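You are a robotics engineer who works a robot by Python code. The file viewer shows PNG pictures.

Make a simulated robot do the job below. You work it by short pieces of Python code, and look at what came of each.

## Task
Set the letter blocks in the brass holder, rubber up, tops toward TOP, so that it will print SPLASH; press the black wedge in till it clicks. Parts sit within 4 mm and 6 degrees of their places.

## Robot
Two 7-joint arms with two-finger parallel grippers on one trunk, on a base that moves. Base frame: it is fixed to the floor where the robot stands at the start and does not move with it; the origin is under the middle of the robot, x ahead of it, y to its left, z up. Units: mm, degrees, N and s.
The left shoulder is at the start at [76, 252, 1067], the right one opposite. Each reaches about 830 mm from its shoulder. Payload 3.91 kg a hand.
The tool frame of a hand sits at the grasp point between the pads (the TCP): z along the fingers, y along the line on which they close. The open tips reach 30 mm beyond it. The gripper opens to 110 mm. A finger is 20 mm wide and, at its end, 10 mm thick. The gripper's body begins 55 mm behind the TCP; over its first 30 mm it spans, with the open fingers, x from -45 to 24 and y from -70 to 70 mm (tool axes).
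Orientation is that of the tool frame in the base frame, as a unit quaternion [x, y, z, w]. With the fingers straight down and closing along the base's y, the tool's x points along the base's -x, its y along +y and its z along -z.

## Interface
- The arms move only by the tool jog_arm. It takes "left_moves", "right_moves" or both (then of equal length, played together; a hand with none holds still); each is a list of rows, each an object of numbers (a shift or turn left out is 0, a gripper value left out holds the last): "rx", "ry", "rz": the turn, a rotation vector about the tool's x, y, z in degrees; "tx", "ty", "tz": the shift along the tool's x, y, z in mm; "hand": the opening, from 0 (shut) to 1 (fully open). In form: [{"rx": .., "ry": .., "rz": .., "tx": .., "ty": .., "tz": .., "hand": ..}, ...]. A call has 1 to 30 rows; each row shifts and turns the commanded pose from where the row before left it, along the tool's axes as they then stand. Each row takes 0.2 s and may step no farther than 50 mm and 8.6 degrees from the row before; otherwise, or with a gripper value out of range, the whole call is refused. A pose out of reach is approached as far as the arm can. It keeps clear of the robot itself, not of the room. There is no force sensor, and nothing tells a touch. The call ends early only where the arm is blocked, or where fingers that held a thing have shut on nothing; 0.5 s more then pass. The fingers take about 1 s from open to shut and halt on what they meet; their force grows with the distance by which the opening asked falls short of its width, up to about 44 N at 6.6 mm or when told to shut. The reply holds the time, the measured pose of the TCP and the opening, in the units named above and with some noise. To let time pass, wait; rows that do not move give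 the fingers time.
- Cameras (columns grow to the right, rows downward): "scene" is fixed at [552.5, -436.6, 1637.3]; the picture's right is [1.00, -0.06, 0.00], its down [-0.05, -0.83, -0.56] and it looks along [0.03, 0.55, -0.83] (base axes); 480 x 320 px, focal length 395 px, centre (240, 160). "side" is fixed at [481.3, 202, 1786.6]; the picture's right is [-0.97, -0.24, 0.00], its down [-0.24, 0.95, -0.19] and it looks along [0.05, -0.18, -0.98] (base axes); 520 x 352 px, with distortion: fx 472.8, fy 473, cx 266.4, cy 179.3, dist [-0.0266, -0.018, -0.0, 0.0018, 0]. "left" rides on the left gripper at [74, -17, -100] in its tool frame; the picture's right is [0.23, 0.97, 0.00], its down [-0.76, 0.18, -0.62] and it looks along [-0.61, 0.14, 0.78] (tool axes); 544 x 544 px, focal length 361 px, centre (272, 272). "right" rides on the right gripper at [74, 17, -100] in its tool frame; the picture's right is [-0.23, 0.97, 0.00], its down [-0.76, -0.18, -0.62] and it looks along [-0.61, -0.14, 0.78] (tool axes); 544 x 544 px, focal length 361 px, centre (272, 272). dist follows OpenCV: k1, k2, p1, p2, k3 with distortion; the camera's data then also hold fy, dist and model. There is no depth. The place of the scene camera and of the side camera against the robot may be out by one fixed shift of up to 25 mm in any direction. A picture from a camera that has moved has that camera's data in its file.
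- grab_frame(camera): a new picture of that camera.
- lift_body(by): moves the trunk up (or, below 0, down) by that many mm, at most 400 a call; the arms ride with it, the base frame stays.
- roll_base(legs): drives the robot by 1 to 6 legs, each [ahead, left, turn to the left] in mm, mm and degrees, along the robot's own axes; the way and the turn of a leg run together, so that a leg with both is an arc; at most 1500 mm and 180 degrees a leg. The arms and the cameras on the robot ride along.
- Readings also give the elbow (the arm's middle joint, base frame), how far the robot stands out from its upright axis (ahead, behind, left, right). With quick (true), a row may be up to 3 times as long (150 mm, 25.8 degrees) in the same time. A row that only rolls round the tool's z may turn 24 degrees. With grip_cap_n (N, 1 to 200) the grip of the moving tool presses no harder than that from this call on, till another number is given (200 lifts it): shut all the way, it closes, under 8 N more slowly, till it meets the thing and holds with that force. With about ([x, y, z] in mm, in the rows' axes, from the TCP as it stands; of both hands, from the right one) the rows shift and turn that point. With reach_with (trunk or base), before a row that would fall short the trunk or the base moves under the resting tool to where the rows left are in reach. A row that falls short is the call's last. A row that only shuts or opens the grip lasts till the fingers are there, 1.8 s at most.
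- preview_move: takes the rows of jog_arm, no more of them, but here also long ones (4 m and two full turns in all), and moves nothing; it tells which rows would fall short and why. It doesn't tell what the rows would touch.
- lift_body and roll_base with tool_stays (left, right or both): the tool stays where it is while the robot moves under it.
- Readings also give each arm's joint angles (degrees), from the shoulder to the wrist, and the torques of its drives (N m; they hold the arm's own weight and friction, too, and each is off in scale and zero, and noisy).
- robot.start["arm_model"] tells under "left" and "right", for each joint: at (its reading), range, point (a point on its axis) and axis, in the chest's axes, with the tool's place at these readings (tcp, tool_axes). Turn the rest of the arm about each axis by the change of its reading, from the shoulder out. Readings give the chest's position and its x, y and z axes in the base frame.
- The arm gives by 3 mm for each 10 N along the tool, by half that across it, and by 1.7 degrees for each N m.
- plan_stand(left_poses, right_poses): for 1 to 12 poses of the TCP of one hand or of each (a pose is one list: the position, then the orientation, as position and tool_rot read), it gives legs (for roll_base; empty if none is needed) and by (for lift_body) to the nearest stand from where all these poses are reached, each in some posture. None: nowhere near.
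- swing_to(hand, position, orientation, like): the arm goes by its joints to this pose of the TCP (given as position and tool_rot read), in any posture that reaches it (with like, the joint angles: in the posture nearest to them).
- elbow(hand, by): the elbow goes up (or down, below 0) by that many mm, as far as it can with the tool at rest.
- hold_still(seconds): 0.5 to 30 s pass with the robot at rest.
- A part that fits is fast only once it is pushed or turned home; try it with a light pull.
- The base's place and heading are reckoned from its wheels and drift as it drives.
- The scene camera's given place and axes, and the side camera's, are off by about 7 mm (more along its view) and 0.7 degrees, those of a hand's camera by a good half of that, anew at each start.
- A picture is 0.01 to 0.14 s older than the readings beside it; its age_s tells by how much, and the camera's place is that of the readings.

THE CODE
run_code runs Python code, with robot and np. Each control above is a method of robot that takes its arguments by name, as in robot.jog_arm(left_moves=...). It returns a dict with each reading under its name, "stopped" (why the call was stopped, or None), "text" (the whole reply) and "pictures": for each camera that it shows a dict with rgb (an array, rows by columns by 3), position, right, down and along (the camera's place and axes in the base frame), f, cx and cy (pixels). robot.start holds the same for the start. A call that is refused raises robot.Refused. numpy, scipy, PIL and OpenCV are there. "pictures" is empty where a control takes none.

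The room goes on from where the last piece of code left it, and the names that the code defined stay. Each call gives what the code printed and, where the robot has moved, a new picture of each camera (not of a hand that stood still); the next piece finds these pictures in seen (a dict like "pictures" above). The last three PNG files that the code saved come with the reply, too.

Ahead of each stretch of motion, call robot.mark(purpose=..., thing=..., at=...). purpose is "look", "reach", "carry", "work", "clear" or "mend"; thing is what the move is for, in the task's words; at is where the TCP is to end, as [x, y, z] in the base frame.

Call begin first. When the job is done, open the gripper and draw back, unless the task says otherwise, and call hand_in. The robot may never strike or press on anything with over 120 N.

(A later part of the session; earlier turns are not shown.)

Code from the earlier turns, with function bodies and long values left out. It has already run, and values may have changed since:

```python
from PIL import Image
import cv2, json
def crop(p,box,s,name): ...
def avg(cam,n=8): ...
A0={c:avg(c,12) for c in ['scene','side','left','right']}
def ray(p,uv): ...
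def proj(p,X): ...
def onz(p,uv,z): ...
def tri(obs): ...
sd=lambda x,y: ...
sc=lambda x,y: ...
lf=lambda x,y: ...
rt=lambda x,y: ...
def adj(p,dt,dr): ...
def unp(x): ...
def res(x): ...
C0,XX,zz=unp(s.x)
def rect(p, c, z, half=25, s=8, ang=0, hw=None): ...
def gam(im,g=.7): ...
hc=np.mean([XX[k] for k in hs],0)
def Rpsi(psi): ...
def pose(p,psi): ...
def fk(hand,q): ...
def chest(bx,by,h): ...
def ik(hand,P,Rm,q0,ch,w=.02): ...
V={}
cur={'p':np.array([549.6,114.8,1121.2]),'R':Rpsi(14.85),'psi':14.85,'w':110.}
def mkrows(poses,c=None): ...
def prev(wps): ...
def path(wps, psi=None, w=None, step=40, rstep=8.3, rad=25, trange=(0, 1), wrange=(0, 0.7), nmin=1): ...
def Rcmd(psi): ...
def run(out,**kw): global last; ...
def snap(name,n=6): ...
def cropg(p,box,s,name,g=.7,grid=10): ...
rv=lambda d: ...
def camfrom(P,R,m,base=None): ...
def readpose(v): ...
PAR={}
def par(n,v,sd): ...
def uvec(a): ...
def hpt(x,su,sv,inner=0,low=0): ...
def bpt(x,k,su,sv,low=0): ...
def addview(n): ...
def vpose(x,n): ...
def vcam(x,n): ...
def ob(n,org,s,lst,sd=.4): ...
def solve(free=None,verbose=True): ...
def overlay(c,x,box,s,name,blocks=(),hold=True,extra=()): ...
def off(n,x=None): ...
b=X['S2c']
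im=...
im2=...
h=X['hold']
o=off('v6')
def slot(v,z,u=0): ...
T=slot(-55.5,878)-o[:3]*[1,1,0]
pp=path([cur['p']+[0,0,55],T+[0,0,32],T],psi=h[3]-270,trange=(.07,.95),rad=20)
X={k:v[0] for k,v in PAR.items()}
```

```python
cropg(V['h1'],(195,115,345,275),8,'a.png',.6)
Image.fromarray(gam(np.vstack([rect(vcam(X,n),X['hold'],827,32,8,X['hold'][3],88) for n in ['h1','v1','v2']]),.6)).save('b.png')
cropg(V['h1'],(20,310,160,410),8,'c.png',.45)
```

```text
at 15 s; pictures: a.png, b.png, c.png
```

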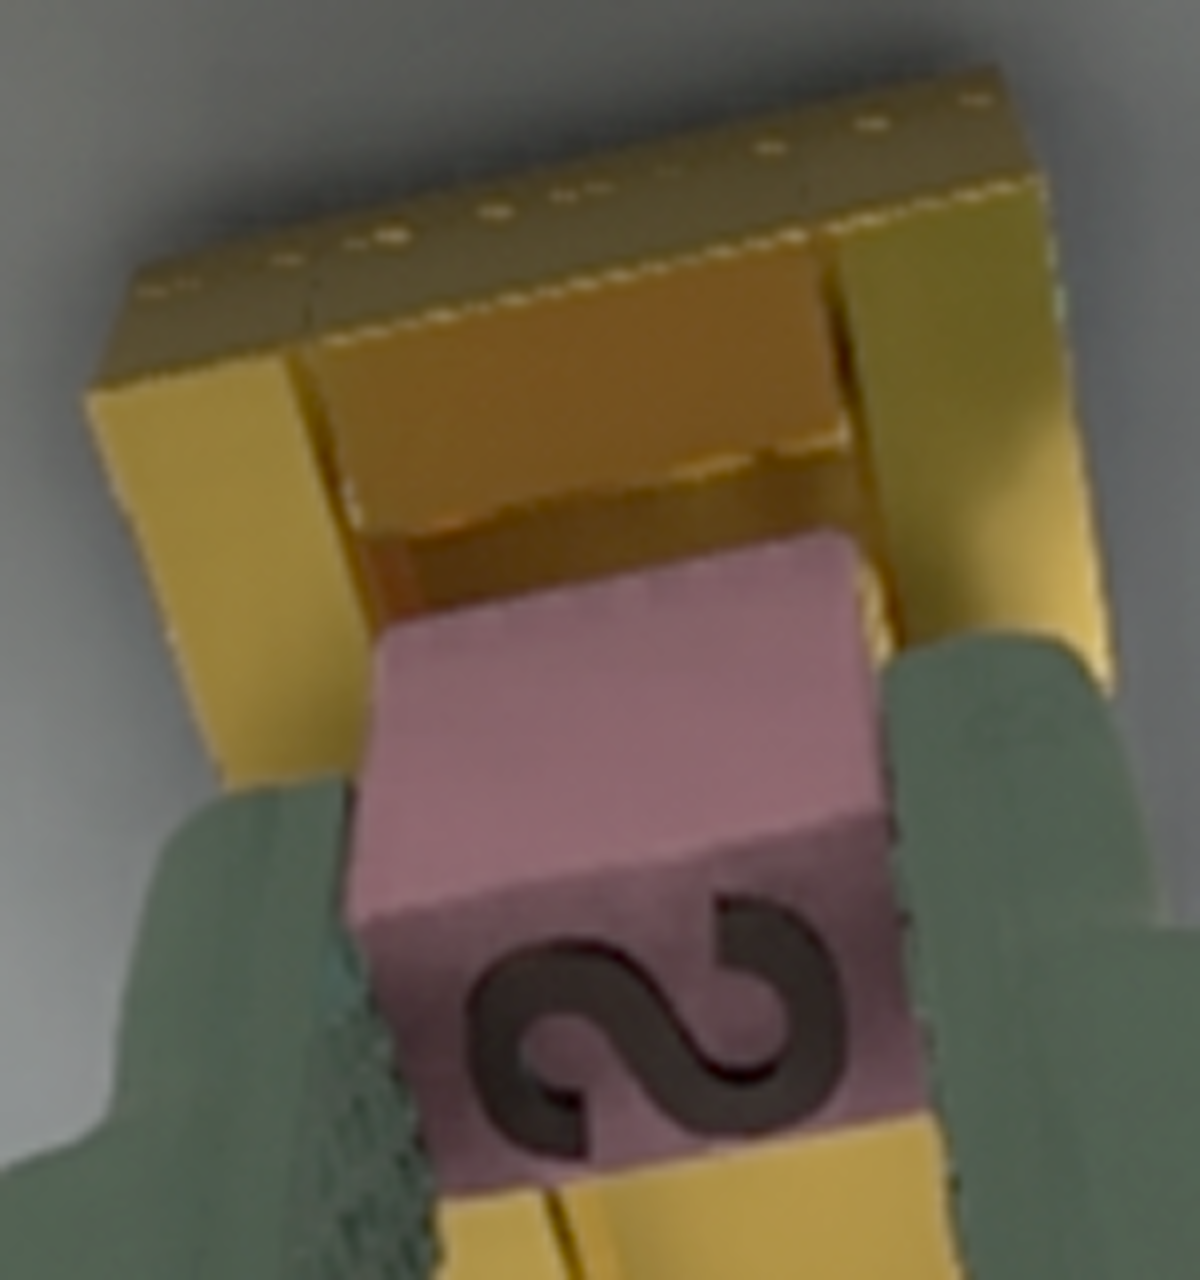

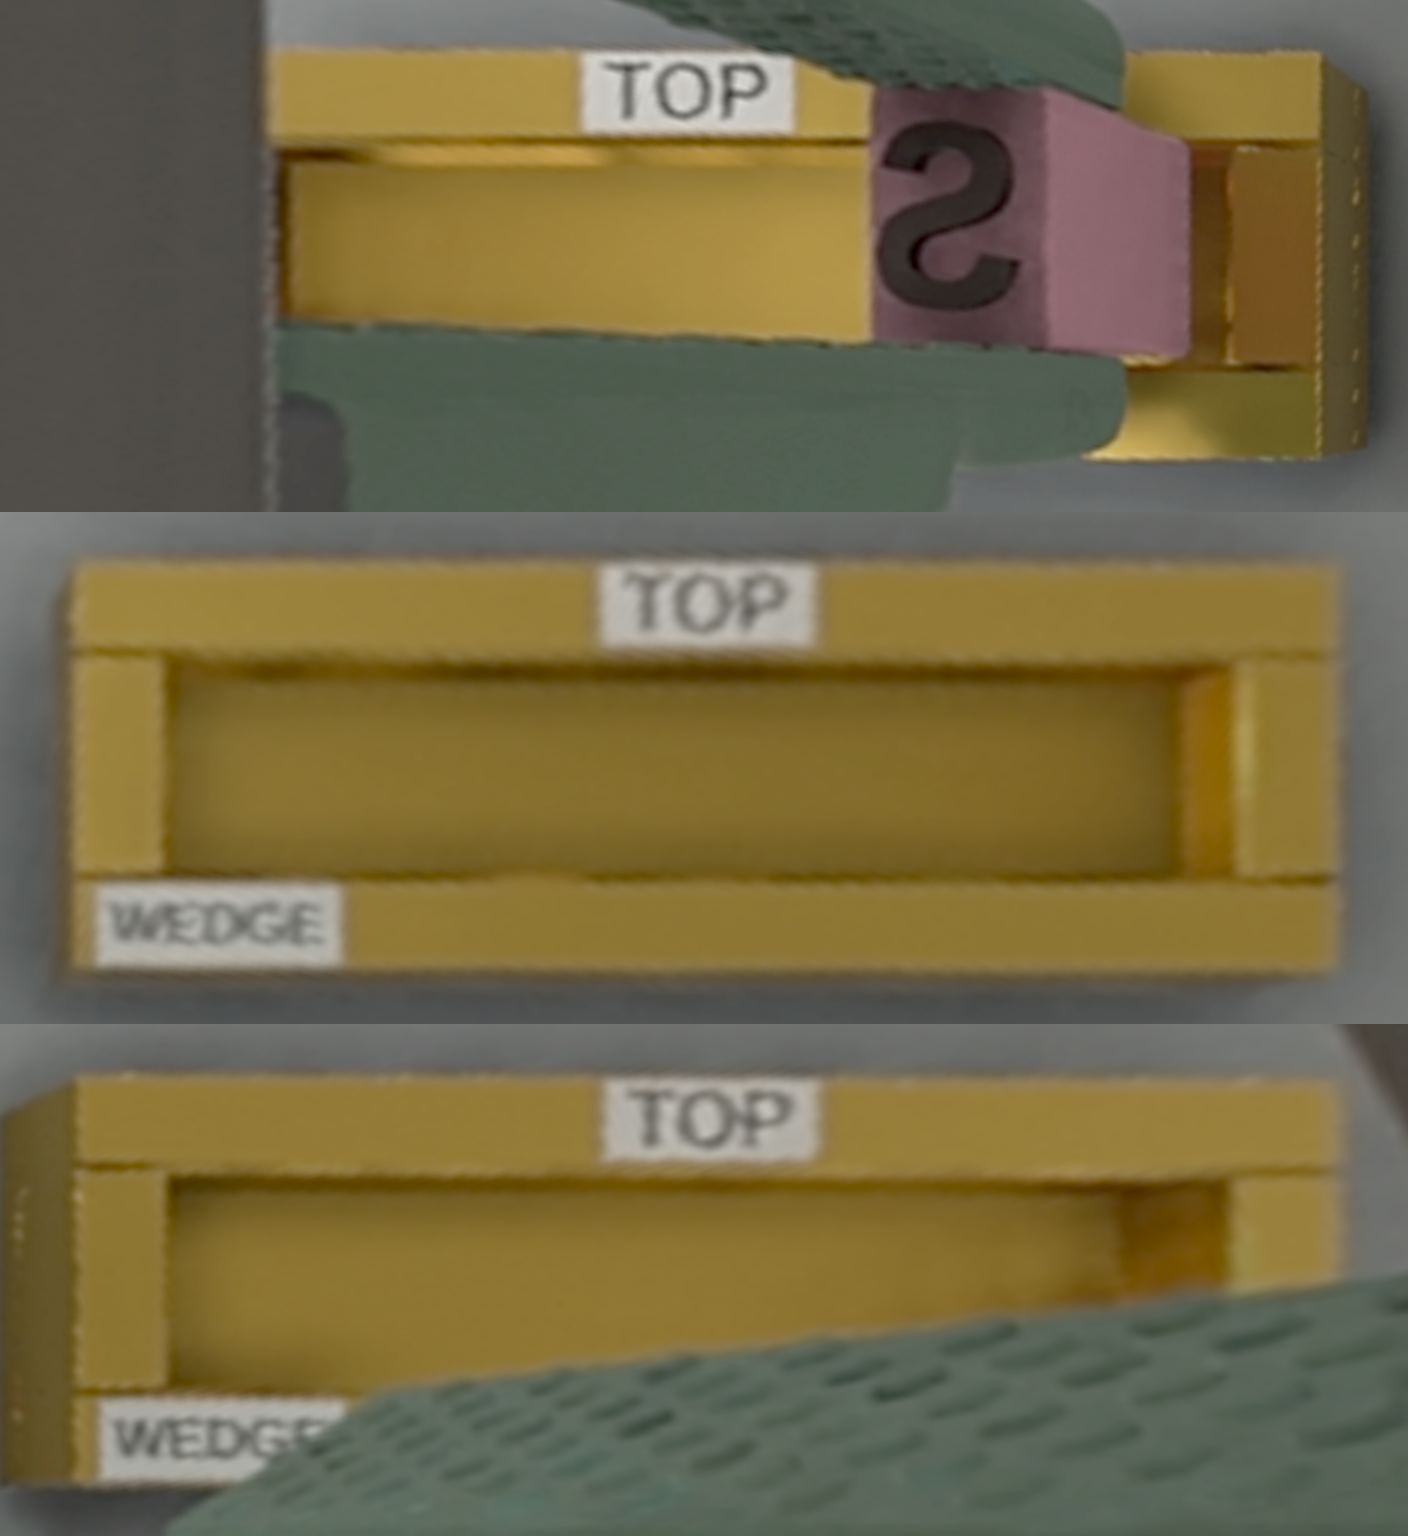

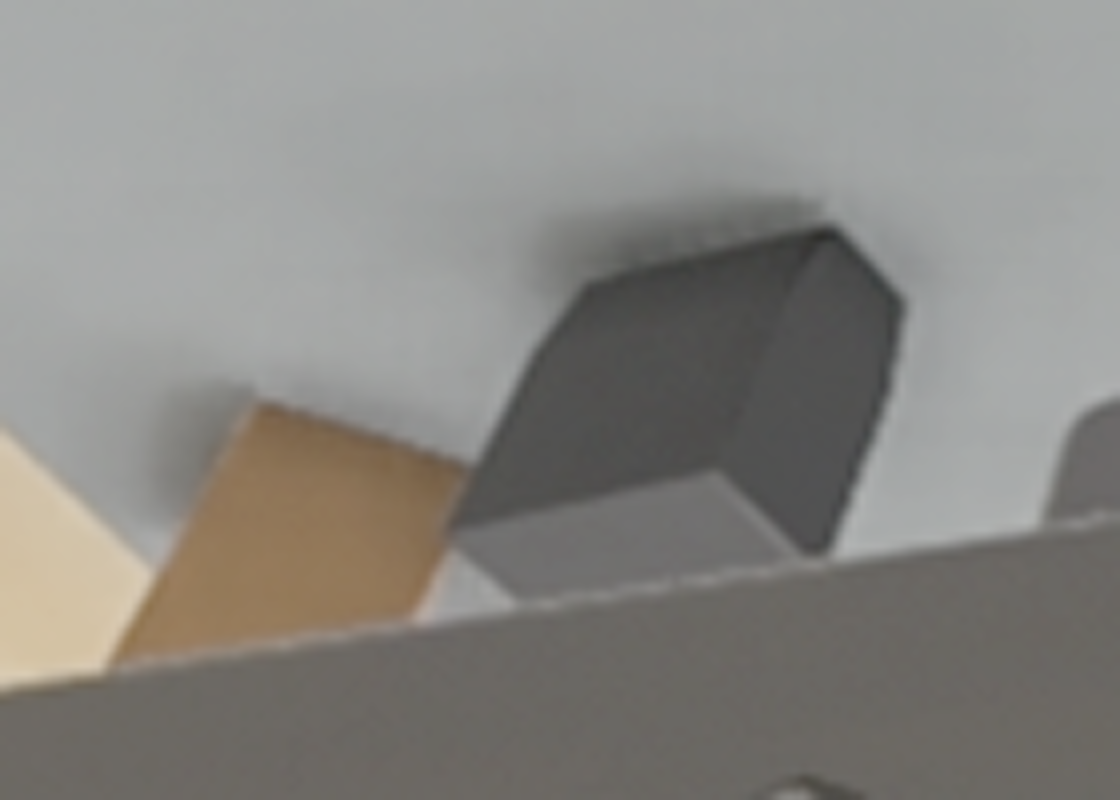

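```python
par('lab',[0,13.5,19.7,5.0,.3],np.array([3,3,3,3,.3])); par('lab2',[60.5,15.5,-19.7,5.0,.3],np.array([3,3,3,3,.3]))
def lpt(x,k,su,sv):
    h=x['hold']; l=x[k]; u,v=uvec(h[3]); return h[:3]+u*(l[2]+su*l[3])+v*(l[0]+sv*l[1])+[0,0,l[4]]
def gtool(x,g,k,sx,sy,low=0):
    a=x[g]; return a[:3]+rv([a[4],a[3],0])@np.array([sx*x[k][3],sy*x['blk'][1],low*x['blk'][2]])
def gpt(x,n,g,k,sx,sy,low=0):
    P,R=vpose(x,n); return P+R@gtool(x,g,k,sx,sy,low)
def addgrip(g,x0=0,z0=17.5): par(g,[x0,0,z0,0,0],np.array([2,.2,1.5,1,.3]))
addgrip('gS')
ob('v1',(70,55),5,[(lpt,('lab',-1,-1),(408,451)),(lpt,('lab',-1,1),(522,417)),(lpt,('lab',1,1),(541,462)),(lpt,('lab',1,-1),(429,497)),
(lpt,('lab2',-1,-1),(583,175)),(lpt,('lab2',-1,1),(729,128)),(lpt,('lab2',1,1),(746,183)),(lpt,('lab2',1,-1),(603,228))])
ob('h1',(170,110),5,[(lpt,('lab',-1,-1),(476,837)),(lpt,('lab',-1,1),(532,1013)),(lpt,('lab',1,1),(451,1026)),(lpt,('lab',1,-1),(390,852))])
G=lambda *a:(gpt,('h1','gS','S1')+a)
ob('h1',(195,115),8,[(hpt,(1,-1),(84,389)),(hpt,(-1,-1),(1047,174)),(hpt,(1,-1,1),(362,543)),(hpt,(-1,-1,1),(858,441)),(hpt,(1,-1,0,1),(137,266)),(hpt,(-1,-1,0,1),(995,62)),
(*G(1,-1),(348,920)),(*G(1,1),(892,809)),(*G(1,-1,1),(379,627)),(*G(1,1,1),(851,524)),(*G(-1,-1),(436,1201)),(*G(-1,1),(940,1112))])
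# v2 points read off the rectified picture
c=vcam(X,'v2')
def rpix(c,cen,z,ang,half,hw,s,px,py):
    u,v=uvec(ang); return tuple(proj(c,np.array([cen[0],cen[1],z])-(py/s-half)*u-(px/s-hw)*v)[0])
rp=lambda px,py: rpix(c,X['hold'],827,X['hold'][3],32,88,8,px,py-1024)
ob('v2',(0,0),1,[(lpt,('lab',-1,-1),rp(820,1162)),(lpt,('lab',-1,1),rp(603,1161)),(lpt,('lab',1,1),rp(603,1080)),(lpt,('lab',1,-1),rp(820,1080)),(hpt,(1,-1),rp(1340,1078))])
X=solve()
def inhold(P,x=None):
    h=(x or X)['hold']; u,v=uvec(h[3]); d=np.array(P)-h[:3]; return np.array([d@u,d@v,d[2]])
def report(n,g,k):
    P,R=vpose(X,n); yaw=(np.degrees(np.arctan2(R[1,1],R[0,1]))-X['hold'][3]+90)%180-90
    b=inhold(gpt(X,n,g,k,0,0,1)); print('bottom',b,'top',inhold(gpt(X,n,g,k,0,0,0)),'yaw',round(yaw,2),'off',off(n),'grip',X[g]); return b,yaw
report('h1','gS','S1')
```

```text
m [ 0.05 -1.63  3.83 -0.08  0.21  0.04] +- [0.28 0.29 0.55 0.09 0.1  0.1 ]
f [ 9.49 29.81 51.03] +- [0.1  0.49 0.26]
hold [593.76  -6.15 828.07  17.24  78.55  25.13  67.05  13.53  18.62  13.52] +- [0.35 0.35 0.69 0.12 0.17 0.1  0.17 0.11 0.36 1.03]
blk [838.04  12.72  28.56] +- [0.68 0.04 0.2 ]
S1 [551.27 111.7   51.39   8.72] +- [0.34 0.34 0.3  0.07]
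S2 [563.76 172.79  11.33   8.88] +- [0.39 0.36 0.31 0.08]
R [664.43 133.61  20.43   9.85] +- [0.46 0.38 0.37 0.12]
H [756.21 105.94  66.01  11.54] +- [0.67 0.58 1.08 0.34]
W [712.68  72.7   21.98   6.89] +- [0.54 0.48 0.95 0.25]
P [ 777.76  -43.04 -135.      9.  ] +- [20. 20. 20. 20.]
L [600.79 249.52   6.42   8.1 ] +- [0.41 0.42 0.24 0.07]
A [516.29 262.4  187.    10.5 ] +- [20. 20. 20. 20.]
v1 [ 0.28 -0.23 -0.09 -0.05 -0.06 -0.04] +- [0.44 0.43 0.42 0.08 0.09 0.07]
v2 [ 0.18  0.4   0.08  0.04 -0.01 -0.01] +- [0.34 0.35 0.37 0.09 0.09 0.08]
v3 [-0.61 -0.07  0.19  0.07  0.01 -0.04] +- [0.38 0.39 0.36 0.1  0.09 0.08]
S2b [611.27 191.5   13.63   8.84] +- [0.43 0.36 0.3  0.08]
v4 [ 0. -0. -0. -0. -0.  0.] +- [0.5 0.5 0.5 0.1 0.1 0.1]
v5 [ 0.03  0.25 -0.44 -0.03 -0.02 -0.01] +- [0.36 0.4  0.43 0.09 0.09 0.1 ]
S2c [626.07 198.2   13.2    8.76] +- [0.37 0.48 0.25 0.08]
v6 [-0.03 -0.25  0.25  0.01  0.02  0.02] +- [0.36 0.4  0.4  0.1  0.1  0.1 ]
h1 [ 0.08 -0.08 -0.02 -0.   -0.    0.06] +- [0.39 0.46 0.42 0.1  0.1  0.09]
lab [-0.19 13.34 19.97  4.85  0.33] +- [0.17 0.11 0.14 0.09 0.22]
lab2 [ 60.2   15.25 -19.82   4.99   0.3 ] +- [0.27 0.21 0.22 0.18 0.3 ]
gS [-0.31 -0.1  18.17  1.4  -0.19] +- [0.43 0.13 0.77 0.4  0.22]
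cost 91.75066958953353 362
bottom [  0.28 -55.45   3.96] top [  0.33 -54.85  32.51] yaw 0.23 off [ 0.42  0.03  0.74  0.21 -0.02  0.19] grip [-0.31 -0.1  18.17  1.4  -0.19]
at 15 s; pictures: none, as the robot has not moved
```

```python
def dh(du,dv,dz): 
    u,v=uvec(X['hold'][3]); return u*du+v*dv+np.array([0,0,dz])
p0=cur['p'].copy(); ps=cur['psi']-.2
run([(p0+dh(-.3,0,-2.5),ps,None),(p0+dh(-.3,0,-6),ps,None),(p0+dh(-.3,-.3,-11),ps,None),(p0+dh(-.3,-1,-15.5),ps,None)])
snap('h2'); addview('h2'); X={k:v[0] for k,v in PAR.items()}
cropg(V['h2'],(190,125,350,285),8,'a.png',.6)
```

```text
t 16.3 rows 4 stopped None cmd [609.91 -59.91 862.5 ] -252.9 err [0.19 1.31 0.4 ] [ 0.16  0.02 -0.08] w 25.0 
   q [134.8, 67.0, -107.5, 124.0, -89.0, 82.4, 144.0] tau [12.44, -0.6, 10.03, 0.25, -0.07, 0.37, 0.29] chest [177.3, 146.6, 1076.4]
at 16 s; pictures: scene, right, side, a.png
```

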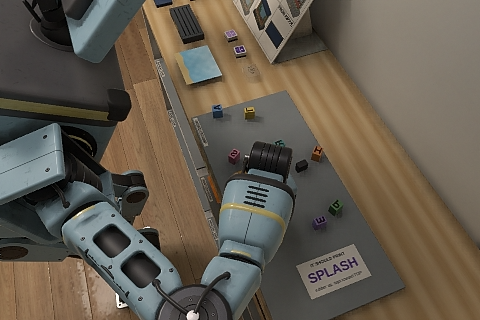

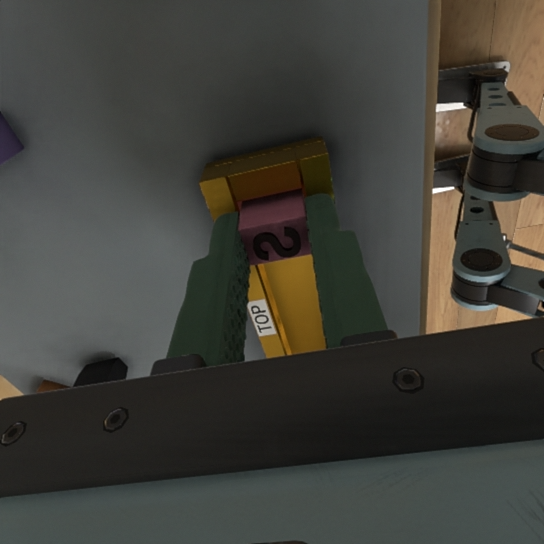

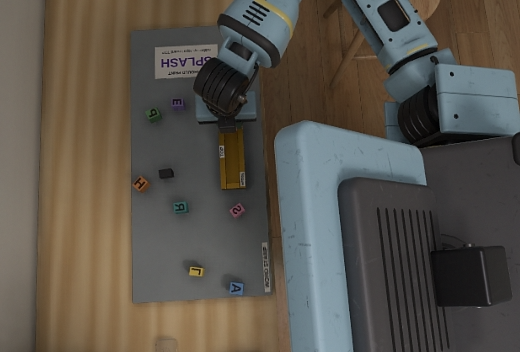

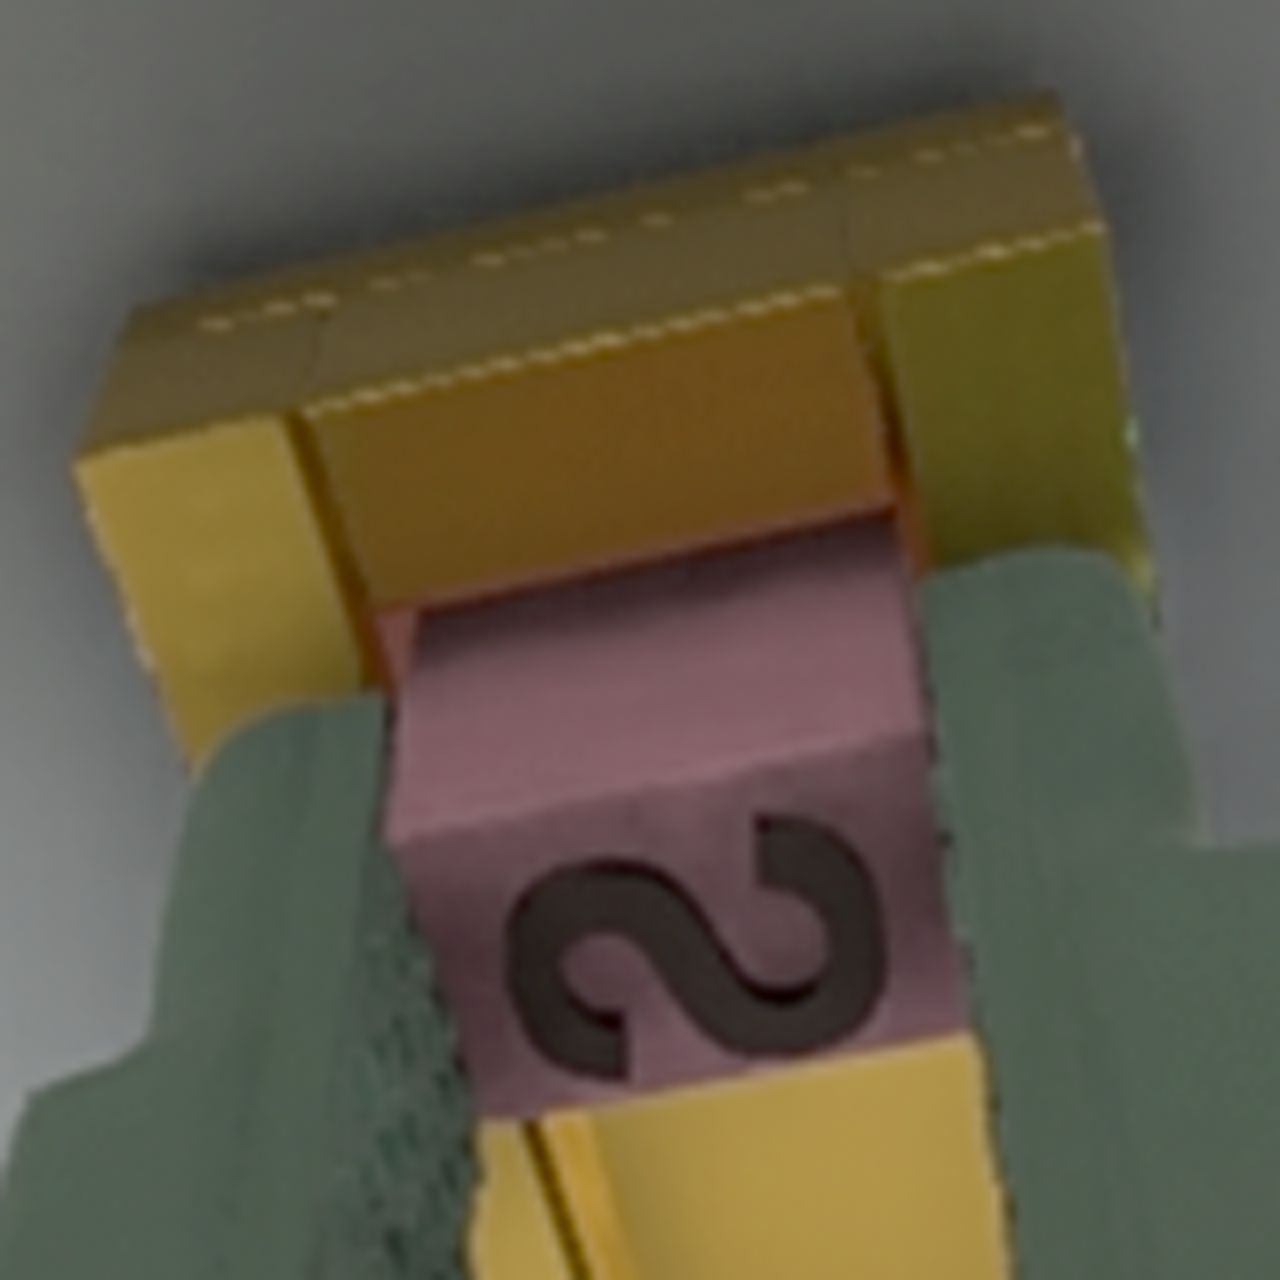

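```python
def hpl(x,su,sv): return hpt(x,su,sv)-[0,0,x['hold'][9]+.3]
ob('h2',(190,125),8,[(hpt,(1,-1),(72,461)),(hpt,(-1,-1),(1108,222)),(hpt,(1,-1,1),(378,626)),(hpt,(-1,-1,1),(906,506)),(hpt,(1,-1,0,1),(136,305)),(hpt,(-1,-1,0,1),(1054,88)),(hpl,(-1,-1),(1068,125))])
X=solve(verbose=False); print(X['hold'],X['blk'],X['m']); report('h2','gS','S1')
c=vcam(X,'h2'); u,v=uvec(X['hold'][3]); Pp=hpt(X,0,-1)
for px in [(220,323),(320,298),(590,236),(790,188),(1030,132)]:
    o_,d=ray(c,(190+px[0]/8,125+px[1]/8)); print(inhold(o_+d*((Pp-o_)@v)/(d@v)))
```

```text
cost 103.12582618340686 382
[593.44  -6.09 828.09  17.21  78.52  25.01  66.92  13.51  18.96  13.27] [837.85  12.73  28.62] [ 0.   -1.63  3.77 -0.09  0.24  0.07]
bottom [ -0.28 -56.08 -12.2 ] top [ -0.19 -55.46  16.41] yaw -0.21 off [-0.24  0.38  0.21  0.13  0.02 -0.08] grip [-0.34 -0.11 18.21  1.39 -0.2 ]
[ 19.34 -78.52 -13.82]
[ 13.95 -78.52 -14.02]
[ -0.4  -78.52 -13.77]
[-10.77 -78.52 -13.88]
[-22.92 -78.52 -13.79]
at 16 s; pictures: none, as the robot has not moved
```

```python
p0=cur['p'].copy(); ps=cur['psi']+.15
run([(p0+dh(.2,-1.9,-.6),ps,None),(p0+dh(.2,-1.9,-1.6),ps,None)]); snap('h3')
robot.mark(purpose='clear',thing='letter block S',at=list(map(float,cur['p']+[0,0,40])))
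run([(cur['p'],cur['psi'],42)]); snap('h4'); addview('h4'); X={k:v[0] for k,v in PAR.items()}
cropg(V['h4'],(190,125,350,285),8,'a.png',.6)
sd1=avg('side'); sc1=avg('scene')
Image.fromarray(np.hstack([cv2.resize(gam(q['rgb'])[80:310,120:290],None,fx=4,fy=4,interpolation=cv2.INTER_CUBIC) for q in (A0['side'],sd1)])).save('c.png')
for k in ['S1','R','H','W','L']: print(k,X[k][:2]-XX[k][:2])
print(X['hold'][:2]-hc[:2])
```

```text
t 16.9 rows 2 stopped None cmd [610.66 -61.66 860.9 ] -252.8 err [ 0.64 -0.34  1.3 ] [ 0.07  0.09 -0.23] w 25.0 
   q [134.6, 67.2, -107.5, 123.6, -89.0, 82.3, 143.5] tau [13.03, -1.26, 10.3, 0.1, -0.24, 0.28, 0.35] chest [177.2, 146.7, 1076.4]
t 17.5 rows 1 stopped None cmd [610.66 -61.66 860.9 ] -252.8 err [ 0.74 -0.34  1.2 ] [ 0.07  0.09 -0.23] w 42.0 
   q [134.6, 67.2, -107.5, 123.6, -89.1, 82.3, 143.5] tau [12.8, -1.27, 10.17, 0.04, -0.13, 0.22, 0.27] chest [177.2, 146.6, 1076.4]
S1 [ 0.61 -4.04]
R [-0.07 -4.86]
H [-1.3 -4.6]
W [-1.05 -3.72]
L [ 1.89 -4.11]
[ 0.34 -3.64]
at 18 s; pictures: scene, right, side, a.png, c.png
```

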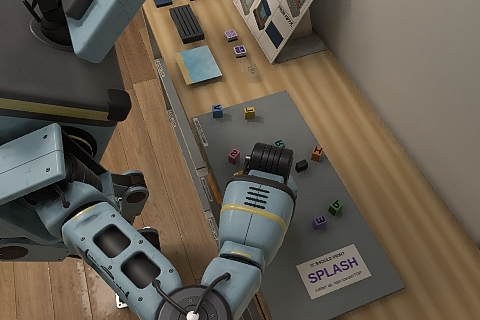

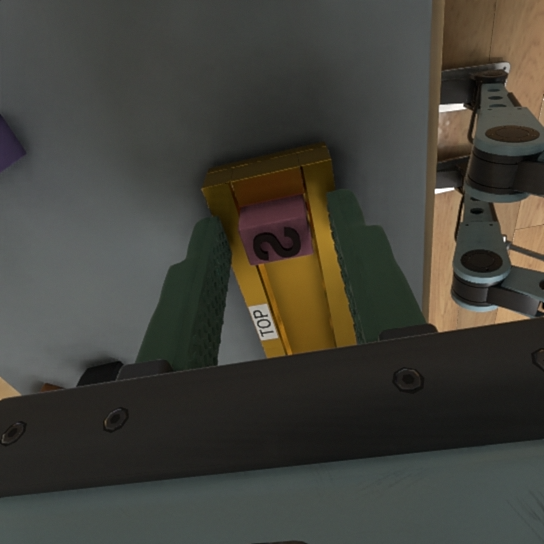

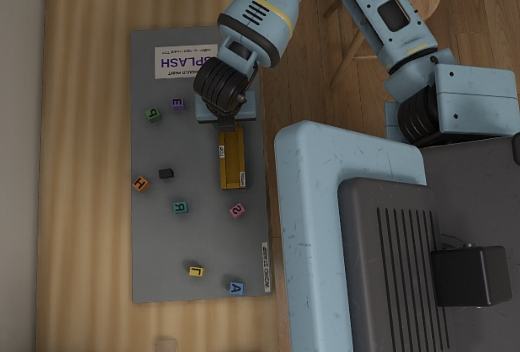

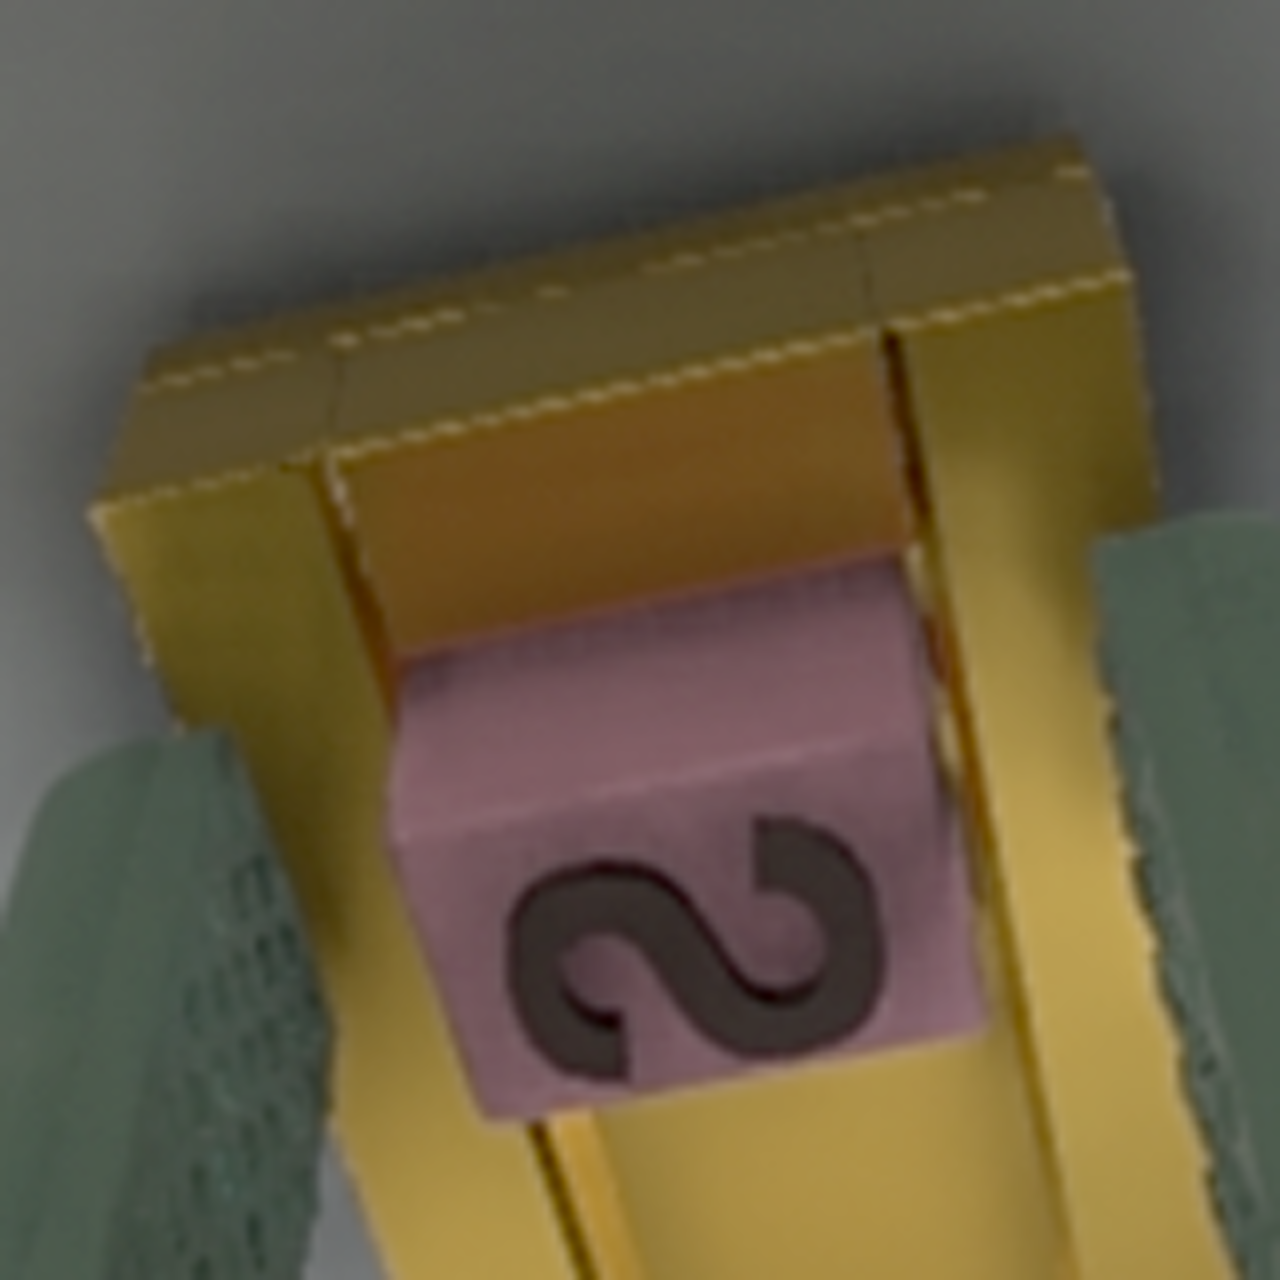

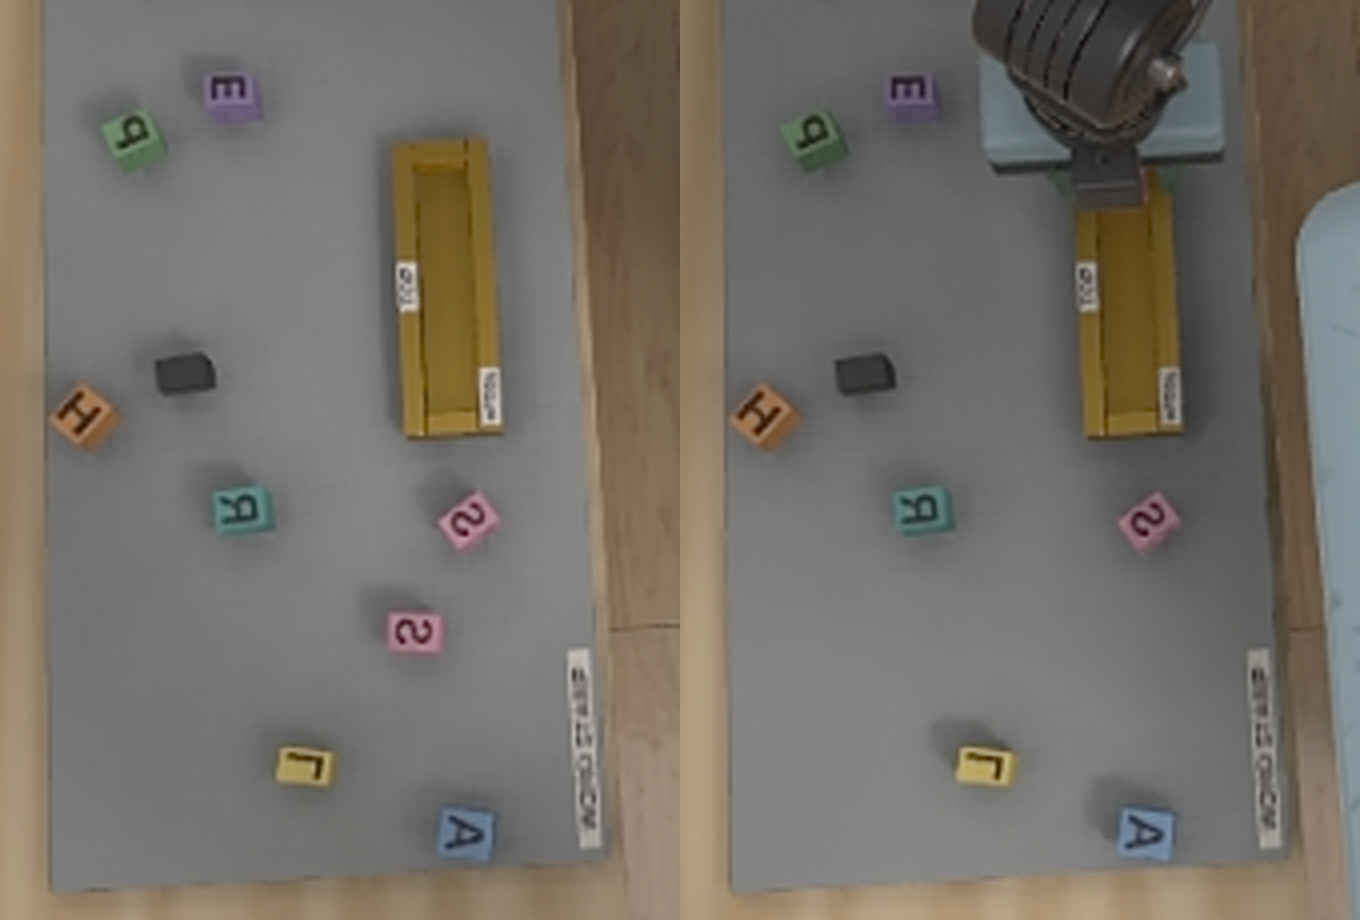

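```python
def spt(x,k,su,sv,low=0):
    # a block seated in the slot: u, v, yaw, half width
    h=x['hold']; b=x[k]; U,W=uvec(h[3]); u,v=uvec(h[3]+b[2])
    return h[:3]+U*b[0]+W*b[1]+u*su*x['blk'][1]+v*sv*b[3]+[0,0,-h[9]+(1-low)*x['blk'][2]]
PAR['hold'][1][9]=14; PAR['hold'][2][9]=.2
par('iS',[0,-57.7,0,8.8],np.array([1,2,1,.1]))
ob('h4',(190,125),8,[(hpt,(1,-1),(86,510)),(hpt,(-1,-1),(1134,269)),(hpt,(1,-1,0,1),(153,349)),(hpt,(-1,-1,0,1),(1077,130)),(hpl,(-1,-1),(1093,169)),(hpl,(1,-1),(136,389)),
(spt,('iS',1,-1),(386,840)),(spt,('iS',-1,-1),(935,728)),(spt,('iS',-1,1),(990,1029)),(spt,('iS',1,1),(480,1124))])
X=solve(verbose=False); print(X['iS'],X['hold'])
T=np.array([772.5,-42.3,880])
robot.mark(purpose='reach',thing='letter block P',at=[772.5,-42.3,856])
run(path([cur['p']+[0,0,42],T+[0,0,20],T],psi=-230.5,trange=(.15,.95),rad=18)); snap('p1'); addview('p1'); X={k:v[0] for k,v in PAR.items()}
cropg(V['p1'],(190,125,350,285),8,'a.png',.6)
```

```text
cost 115.30841048616364 412
[  0.35 -57.42  -0.49   8.61] [593.51  -6.28 828.    17.2   78.56  25.07  67.    13.52  19.3   13.83]
t 19.4 rows 7 stopped None cmd [772.5 -42.3 880. ] -230.5 err [ 0.2 -0.2  2. ] [ 0.    0.   -0.17] w 42.0 
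   q [131.8, 48.2, -104.7, 83.2, -82.5, 83.6, 99.2] tau [19.52, -0.1, 10.62, -0.76, -0.21, 0.15, 0.35] chest [176.1, 146.4, 1078.2]
at 19 s; pictures: scene, right, side, a.png
```

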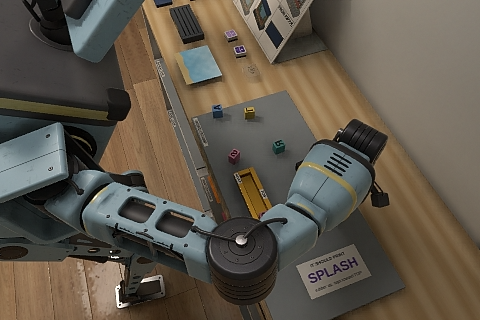

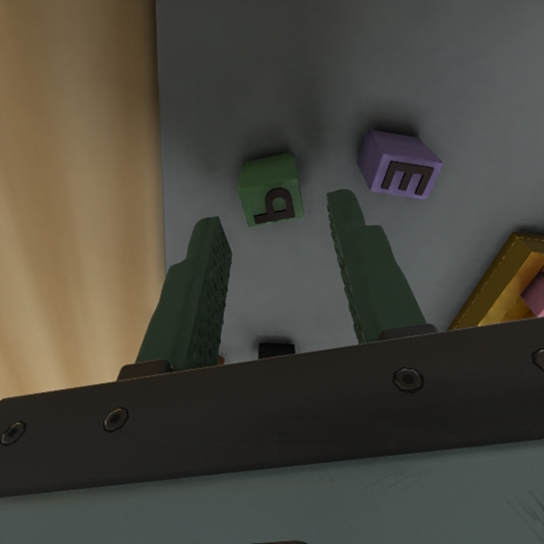

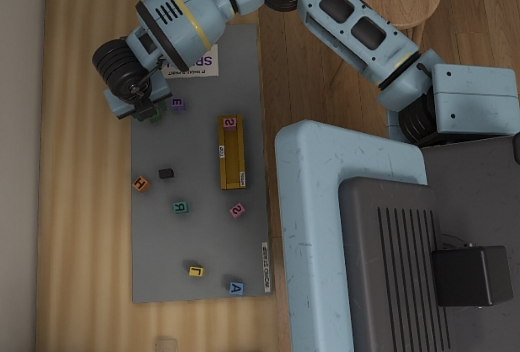

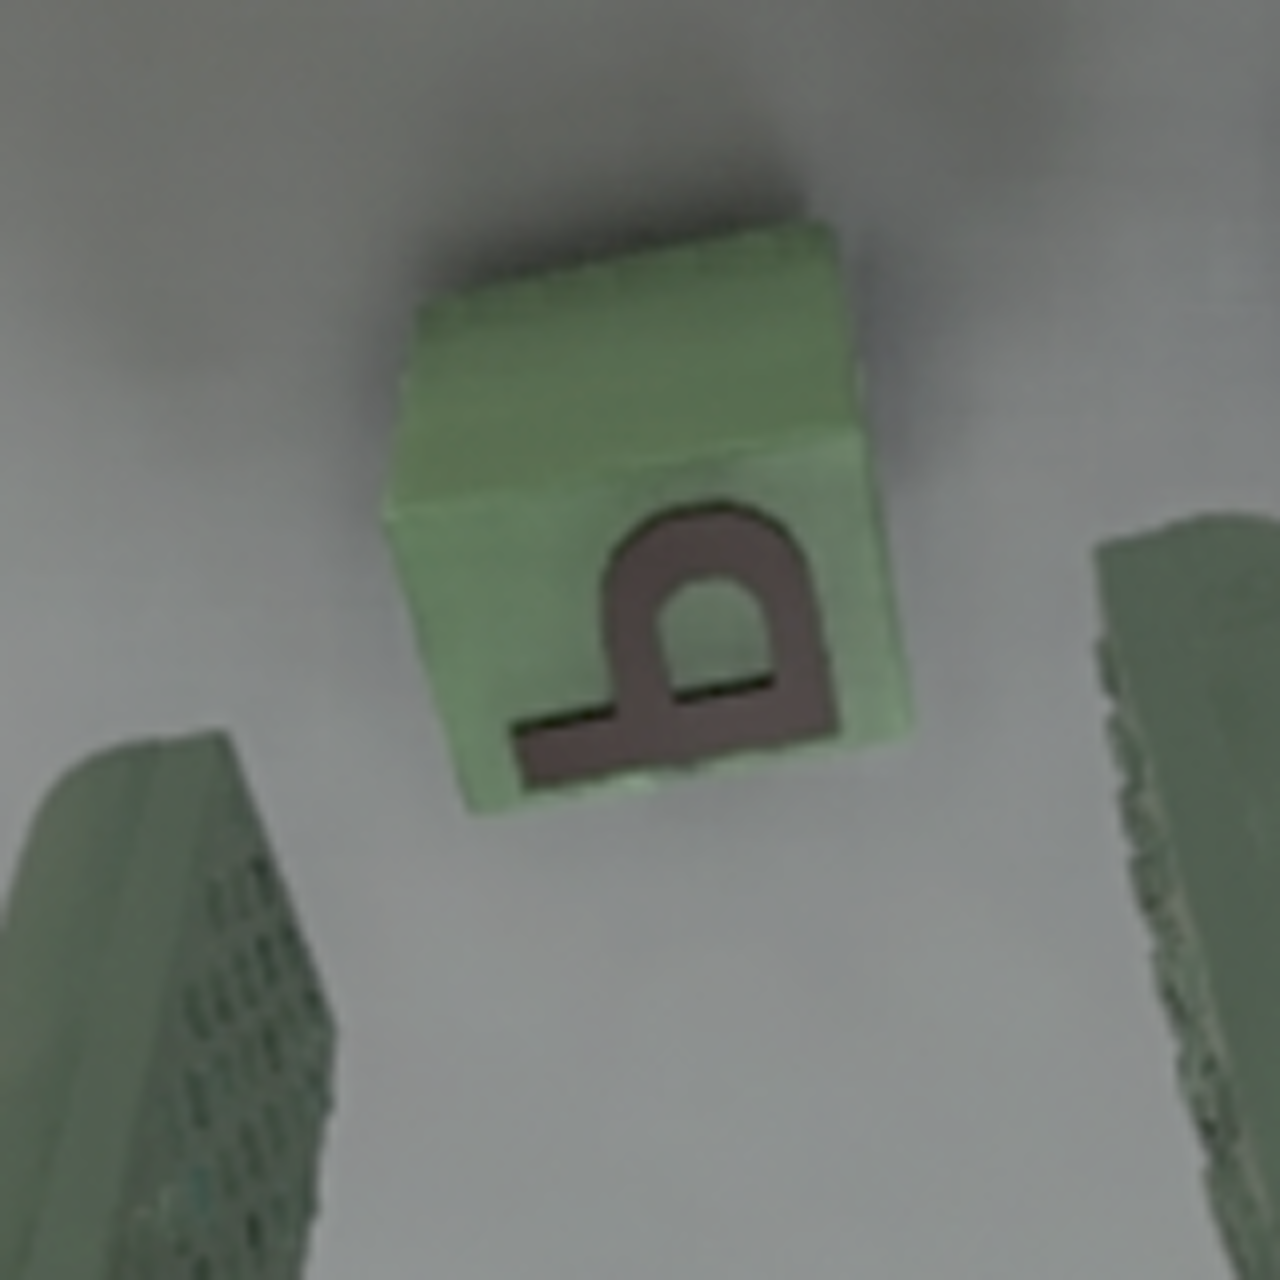

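```python
PAR['P'][0][:]=[772.5,-42.3,-140.5,10]
ob('p1',(190,125),8,[(bpt,('P',-1,1),(382,513)),(bpt,('P',1,1),(864,421)),(bpt,('P',1,-1),(919,741)),(bpt,('P',-1,-1),(470,819)),(bpt,('P',-1,1,1),(417,302)),(bpt,('P',1,1,1),(830,213))])
X=solve(['P','p1']); o=off('p1'); print(o)
def grasp_target(k,n,psi0,xoff,depth=12):
    b=X[k]; o=off(n); psi=psi0+((b[2]-90-psi0+90)%180-90)
    T=np.array([b[0],b[1],X['blk'][0]+30-depth])-Rpsi(psi).apply([xoff,0,0])-o[:3]
    return T,psi-o[5]
T,ps=grasp_target('P','p1',-230,-.8); print(T,ps)
def down(T,ps):
    p0=cur['p'].copy(); return [(np.r_[T[:2],p0[2]+(T[2]-p0[2])*f],ps,None) for f in (.35,.75,1)]
run(down(T,ps)); snap('p2'); addview('p2'); X={k:v[0] for k,v in PAR.items()}
overlay(vcam(X,'p2'),X,(190,125,350,285),8,'a.png',['P'])
```

```text
P [ 775.24  -44.79 -142.19    9.54] +- [0.52 0.55 0.32 0.1 ]
p1 [0.   0.   0.19 0.02 0.03 0.  ] +- [0.5  0.5  0.44 0.1  0.1  0.1 ]
cost 104.63558666084016 299
[ 0.   -0.91  1.04 -0.02  0.01 -0.25]
[775.73 -44.51 854.48] -231.94068976709823
t 20.5 rows 3 stopped None cmd [775.73 -44.51 854.48] -231.9 err [-0.23 -0.19  0.02] [ 0.    0.   -0.16] w 42.0 
   q [129.1, 48.0, -105.2, 82.4, -83.9, 80.9, 100.2] tau [19.17, -0.07, 10.52, -0.3, -0.26, 0.17, 0.27] chest [176.2, 146.4, 1078.2]
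at 20 s; pictures: scene, right, side, a.png
```

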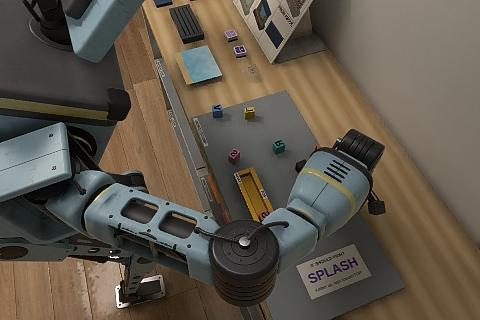

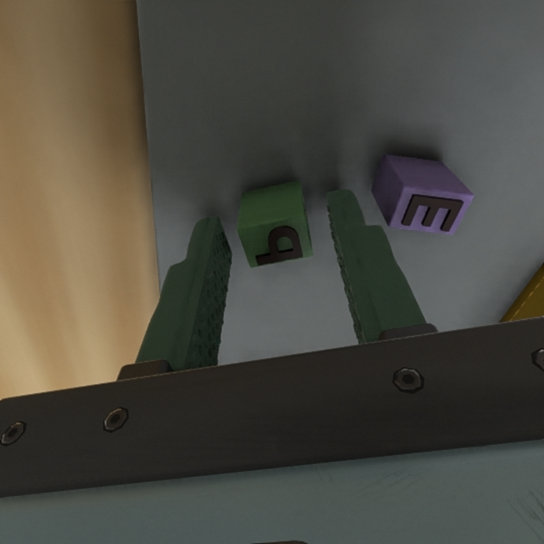

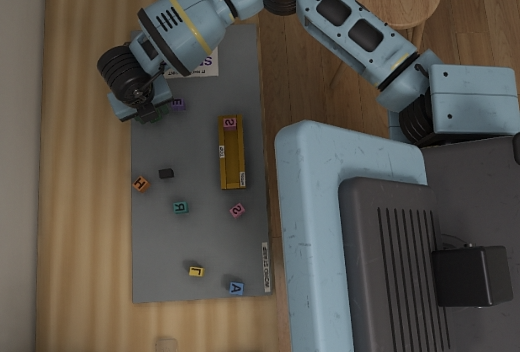

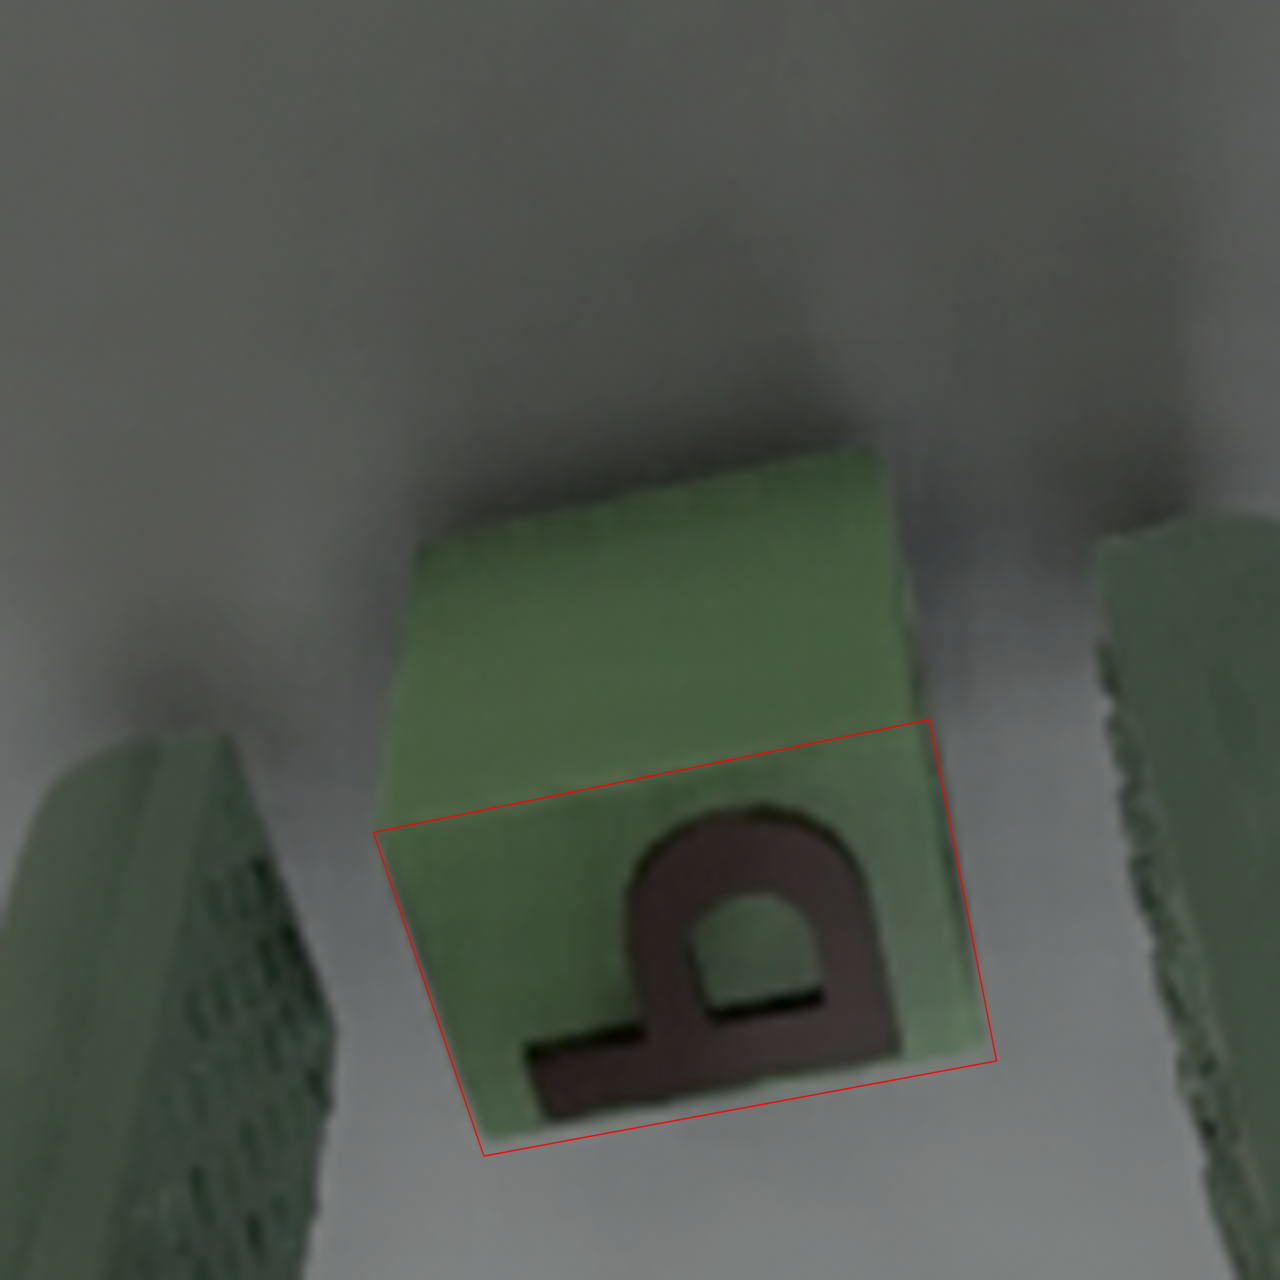

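```python
ob('p2',(190,125),8,[(bpt,('P',-1,1),(374,822)),(bpt,('P',1,-1),(986,1042)),(bpt,('P',-1,-1),(484,1140)),(bpt,('P',-1,1,1),(417,542)),(bpt,('P',1,1,1),(879,441))])
run([(cur['p'],cur['psi'],0)],grip_cap_n=22)
T=slot(-34.5,878.5)-[.8,0,0]
robot.mark(purpose='carry',thing='letter block P',at=list(map(float,slot(-38.5,861))))
run(path([cur['p']+[0,0,55],T+[0,0,32],T],psi=X['hold'][3]-90,trange=(.12,.92),rad=15)); snap('p3'); addview('p3'); X={k:v[0] for k,v in PAR.items()}
cropg(V['p3'],(190,125,350,285),8,'a.png',.6)
overlay(vcam(X,'p3'),X,(120,0,400,380),3.5,'b.png')
```

```text
t 21.7 rows 1 stopped None cmd [775.73 -44.51 854.48] -231.9 err [-0.23 -0.19 -0.28] [ 0.    0.   -0.16] w 25.1 
   q [129.1, 48.0, -105.2, 82.4, -83.9, 80.8, 100.2] tau [18.82, -0.05, 11.41, -0.69, -0.06, 0.25, 0.31] chest [176.1, 146.4, 1078.2]
t 26.5 rows 22 stopped None cmd [602.91 -39.23 878.5 ] -72.8 err [1.39 0.53 0.4 ] [0.   0.   0.04] w 25.1 
   q [132.8, 64.2, -102.1, 124.7, -87.4, 85.5, -32.4] tau [12.45, -0.24, 10.71, -0.08, -0.22, 0.09, 0.34] chest [176.4, 147.4, 1076.9]
at 27 s; pictures: scene, right, side, a.png, b.png
```

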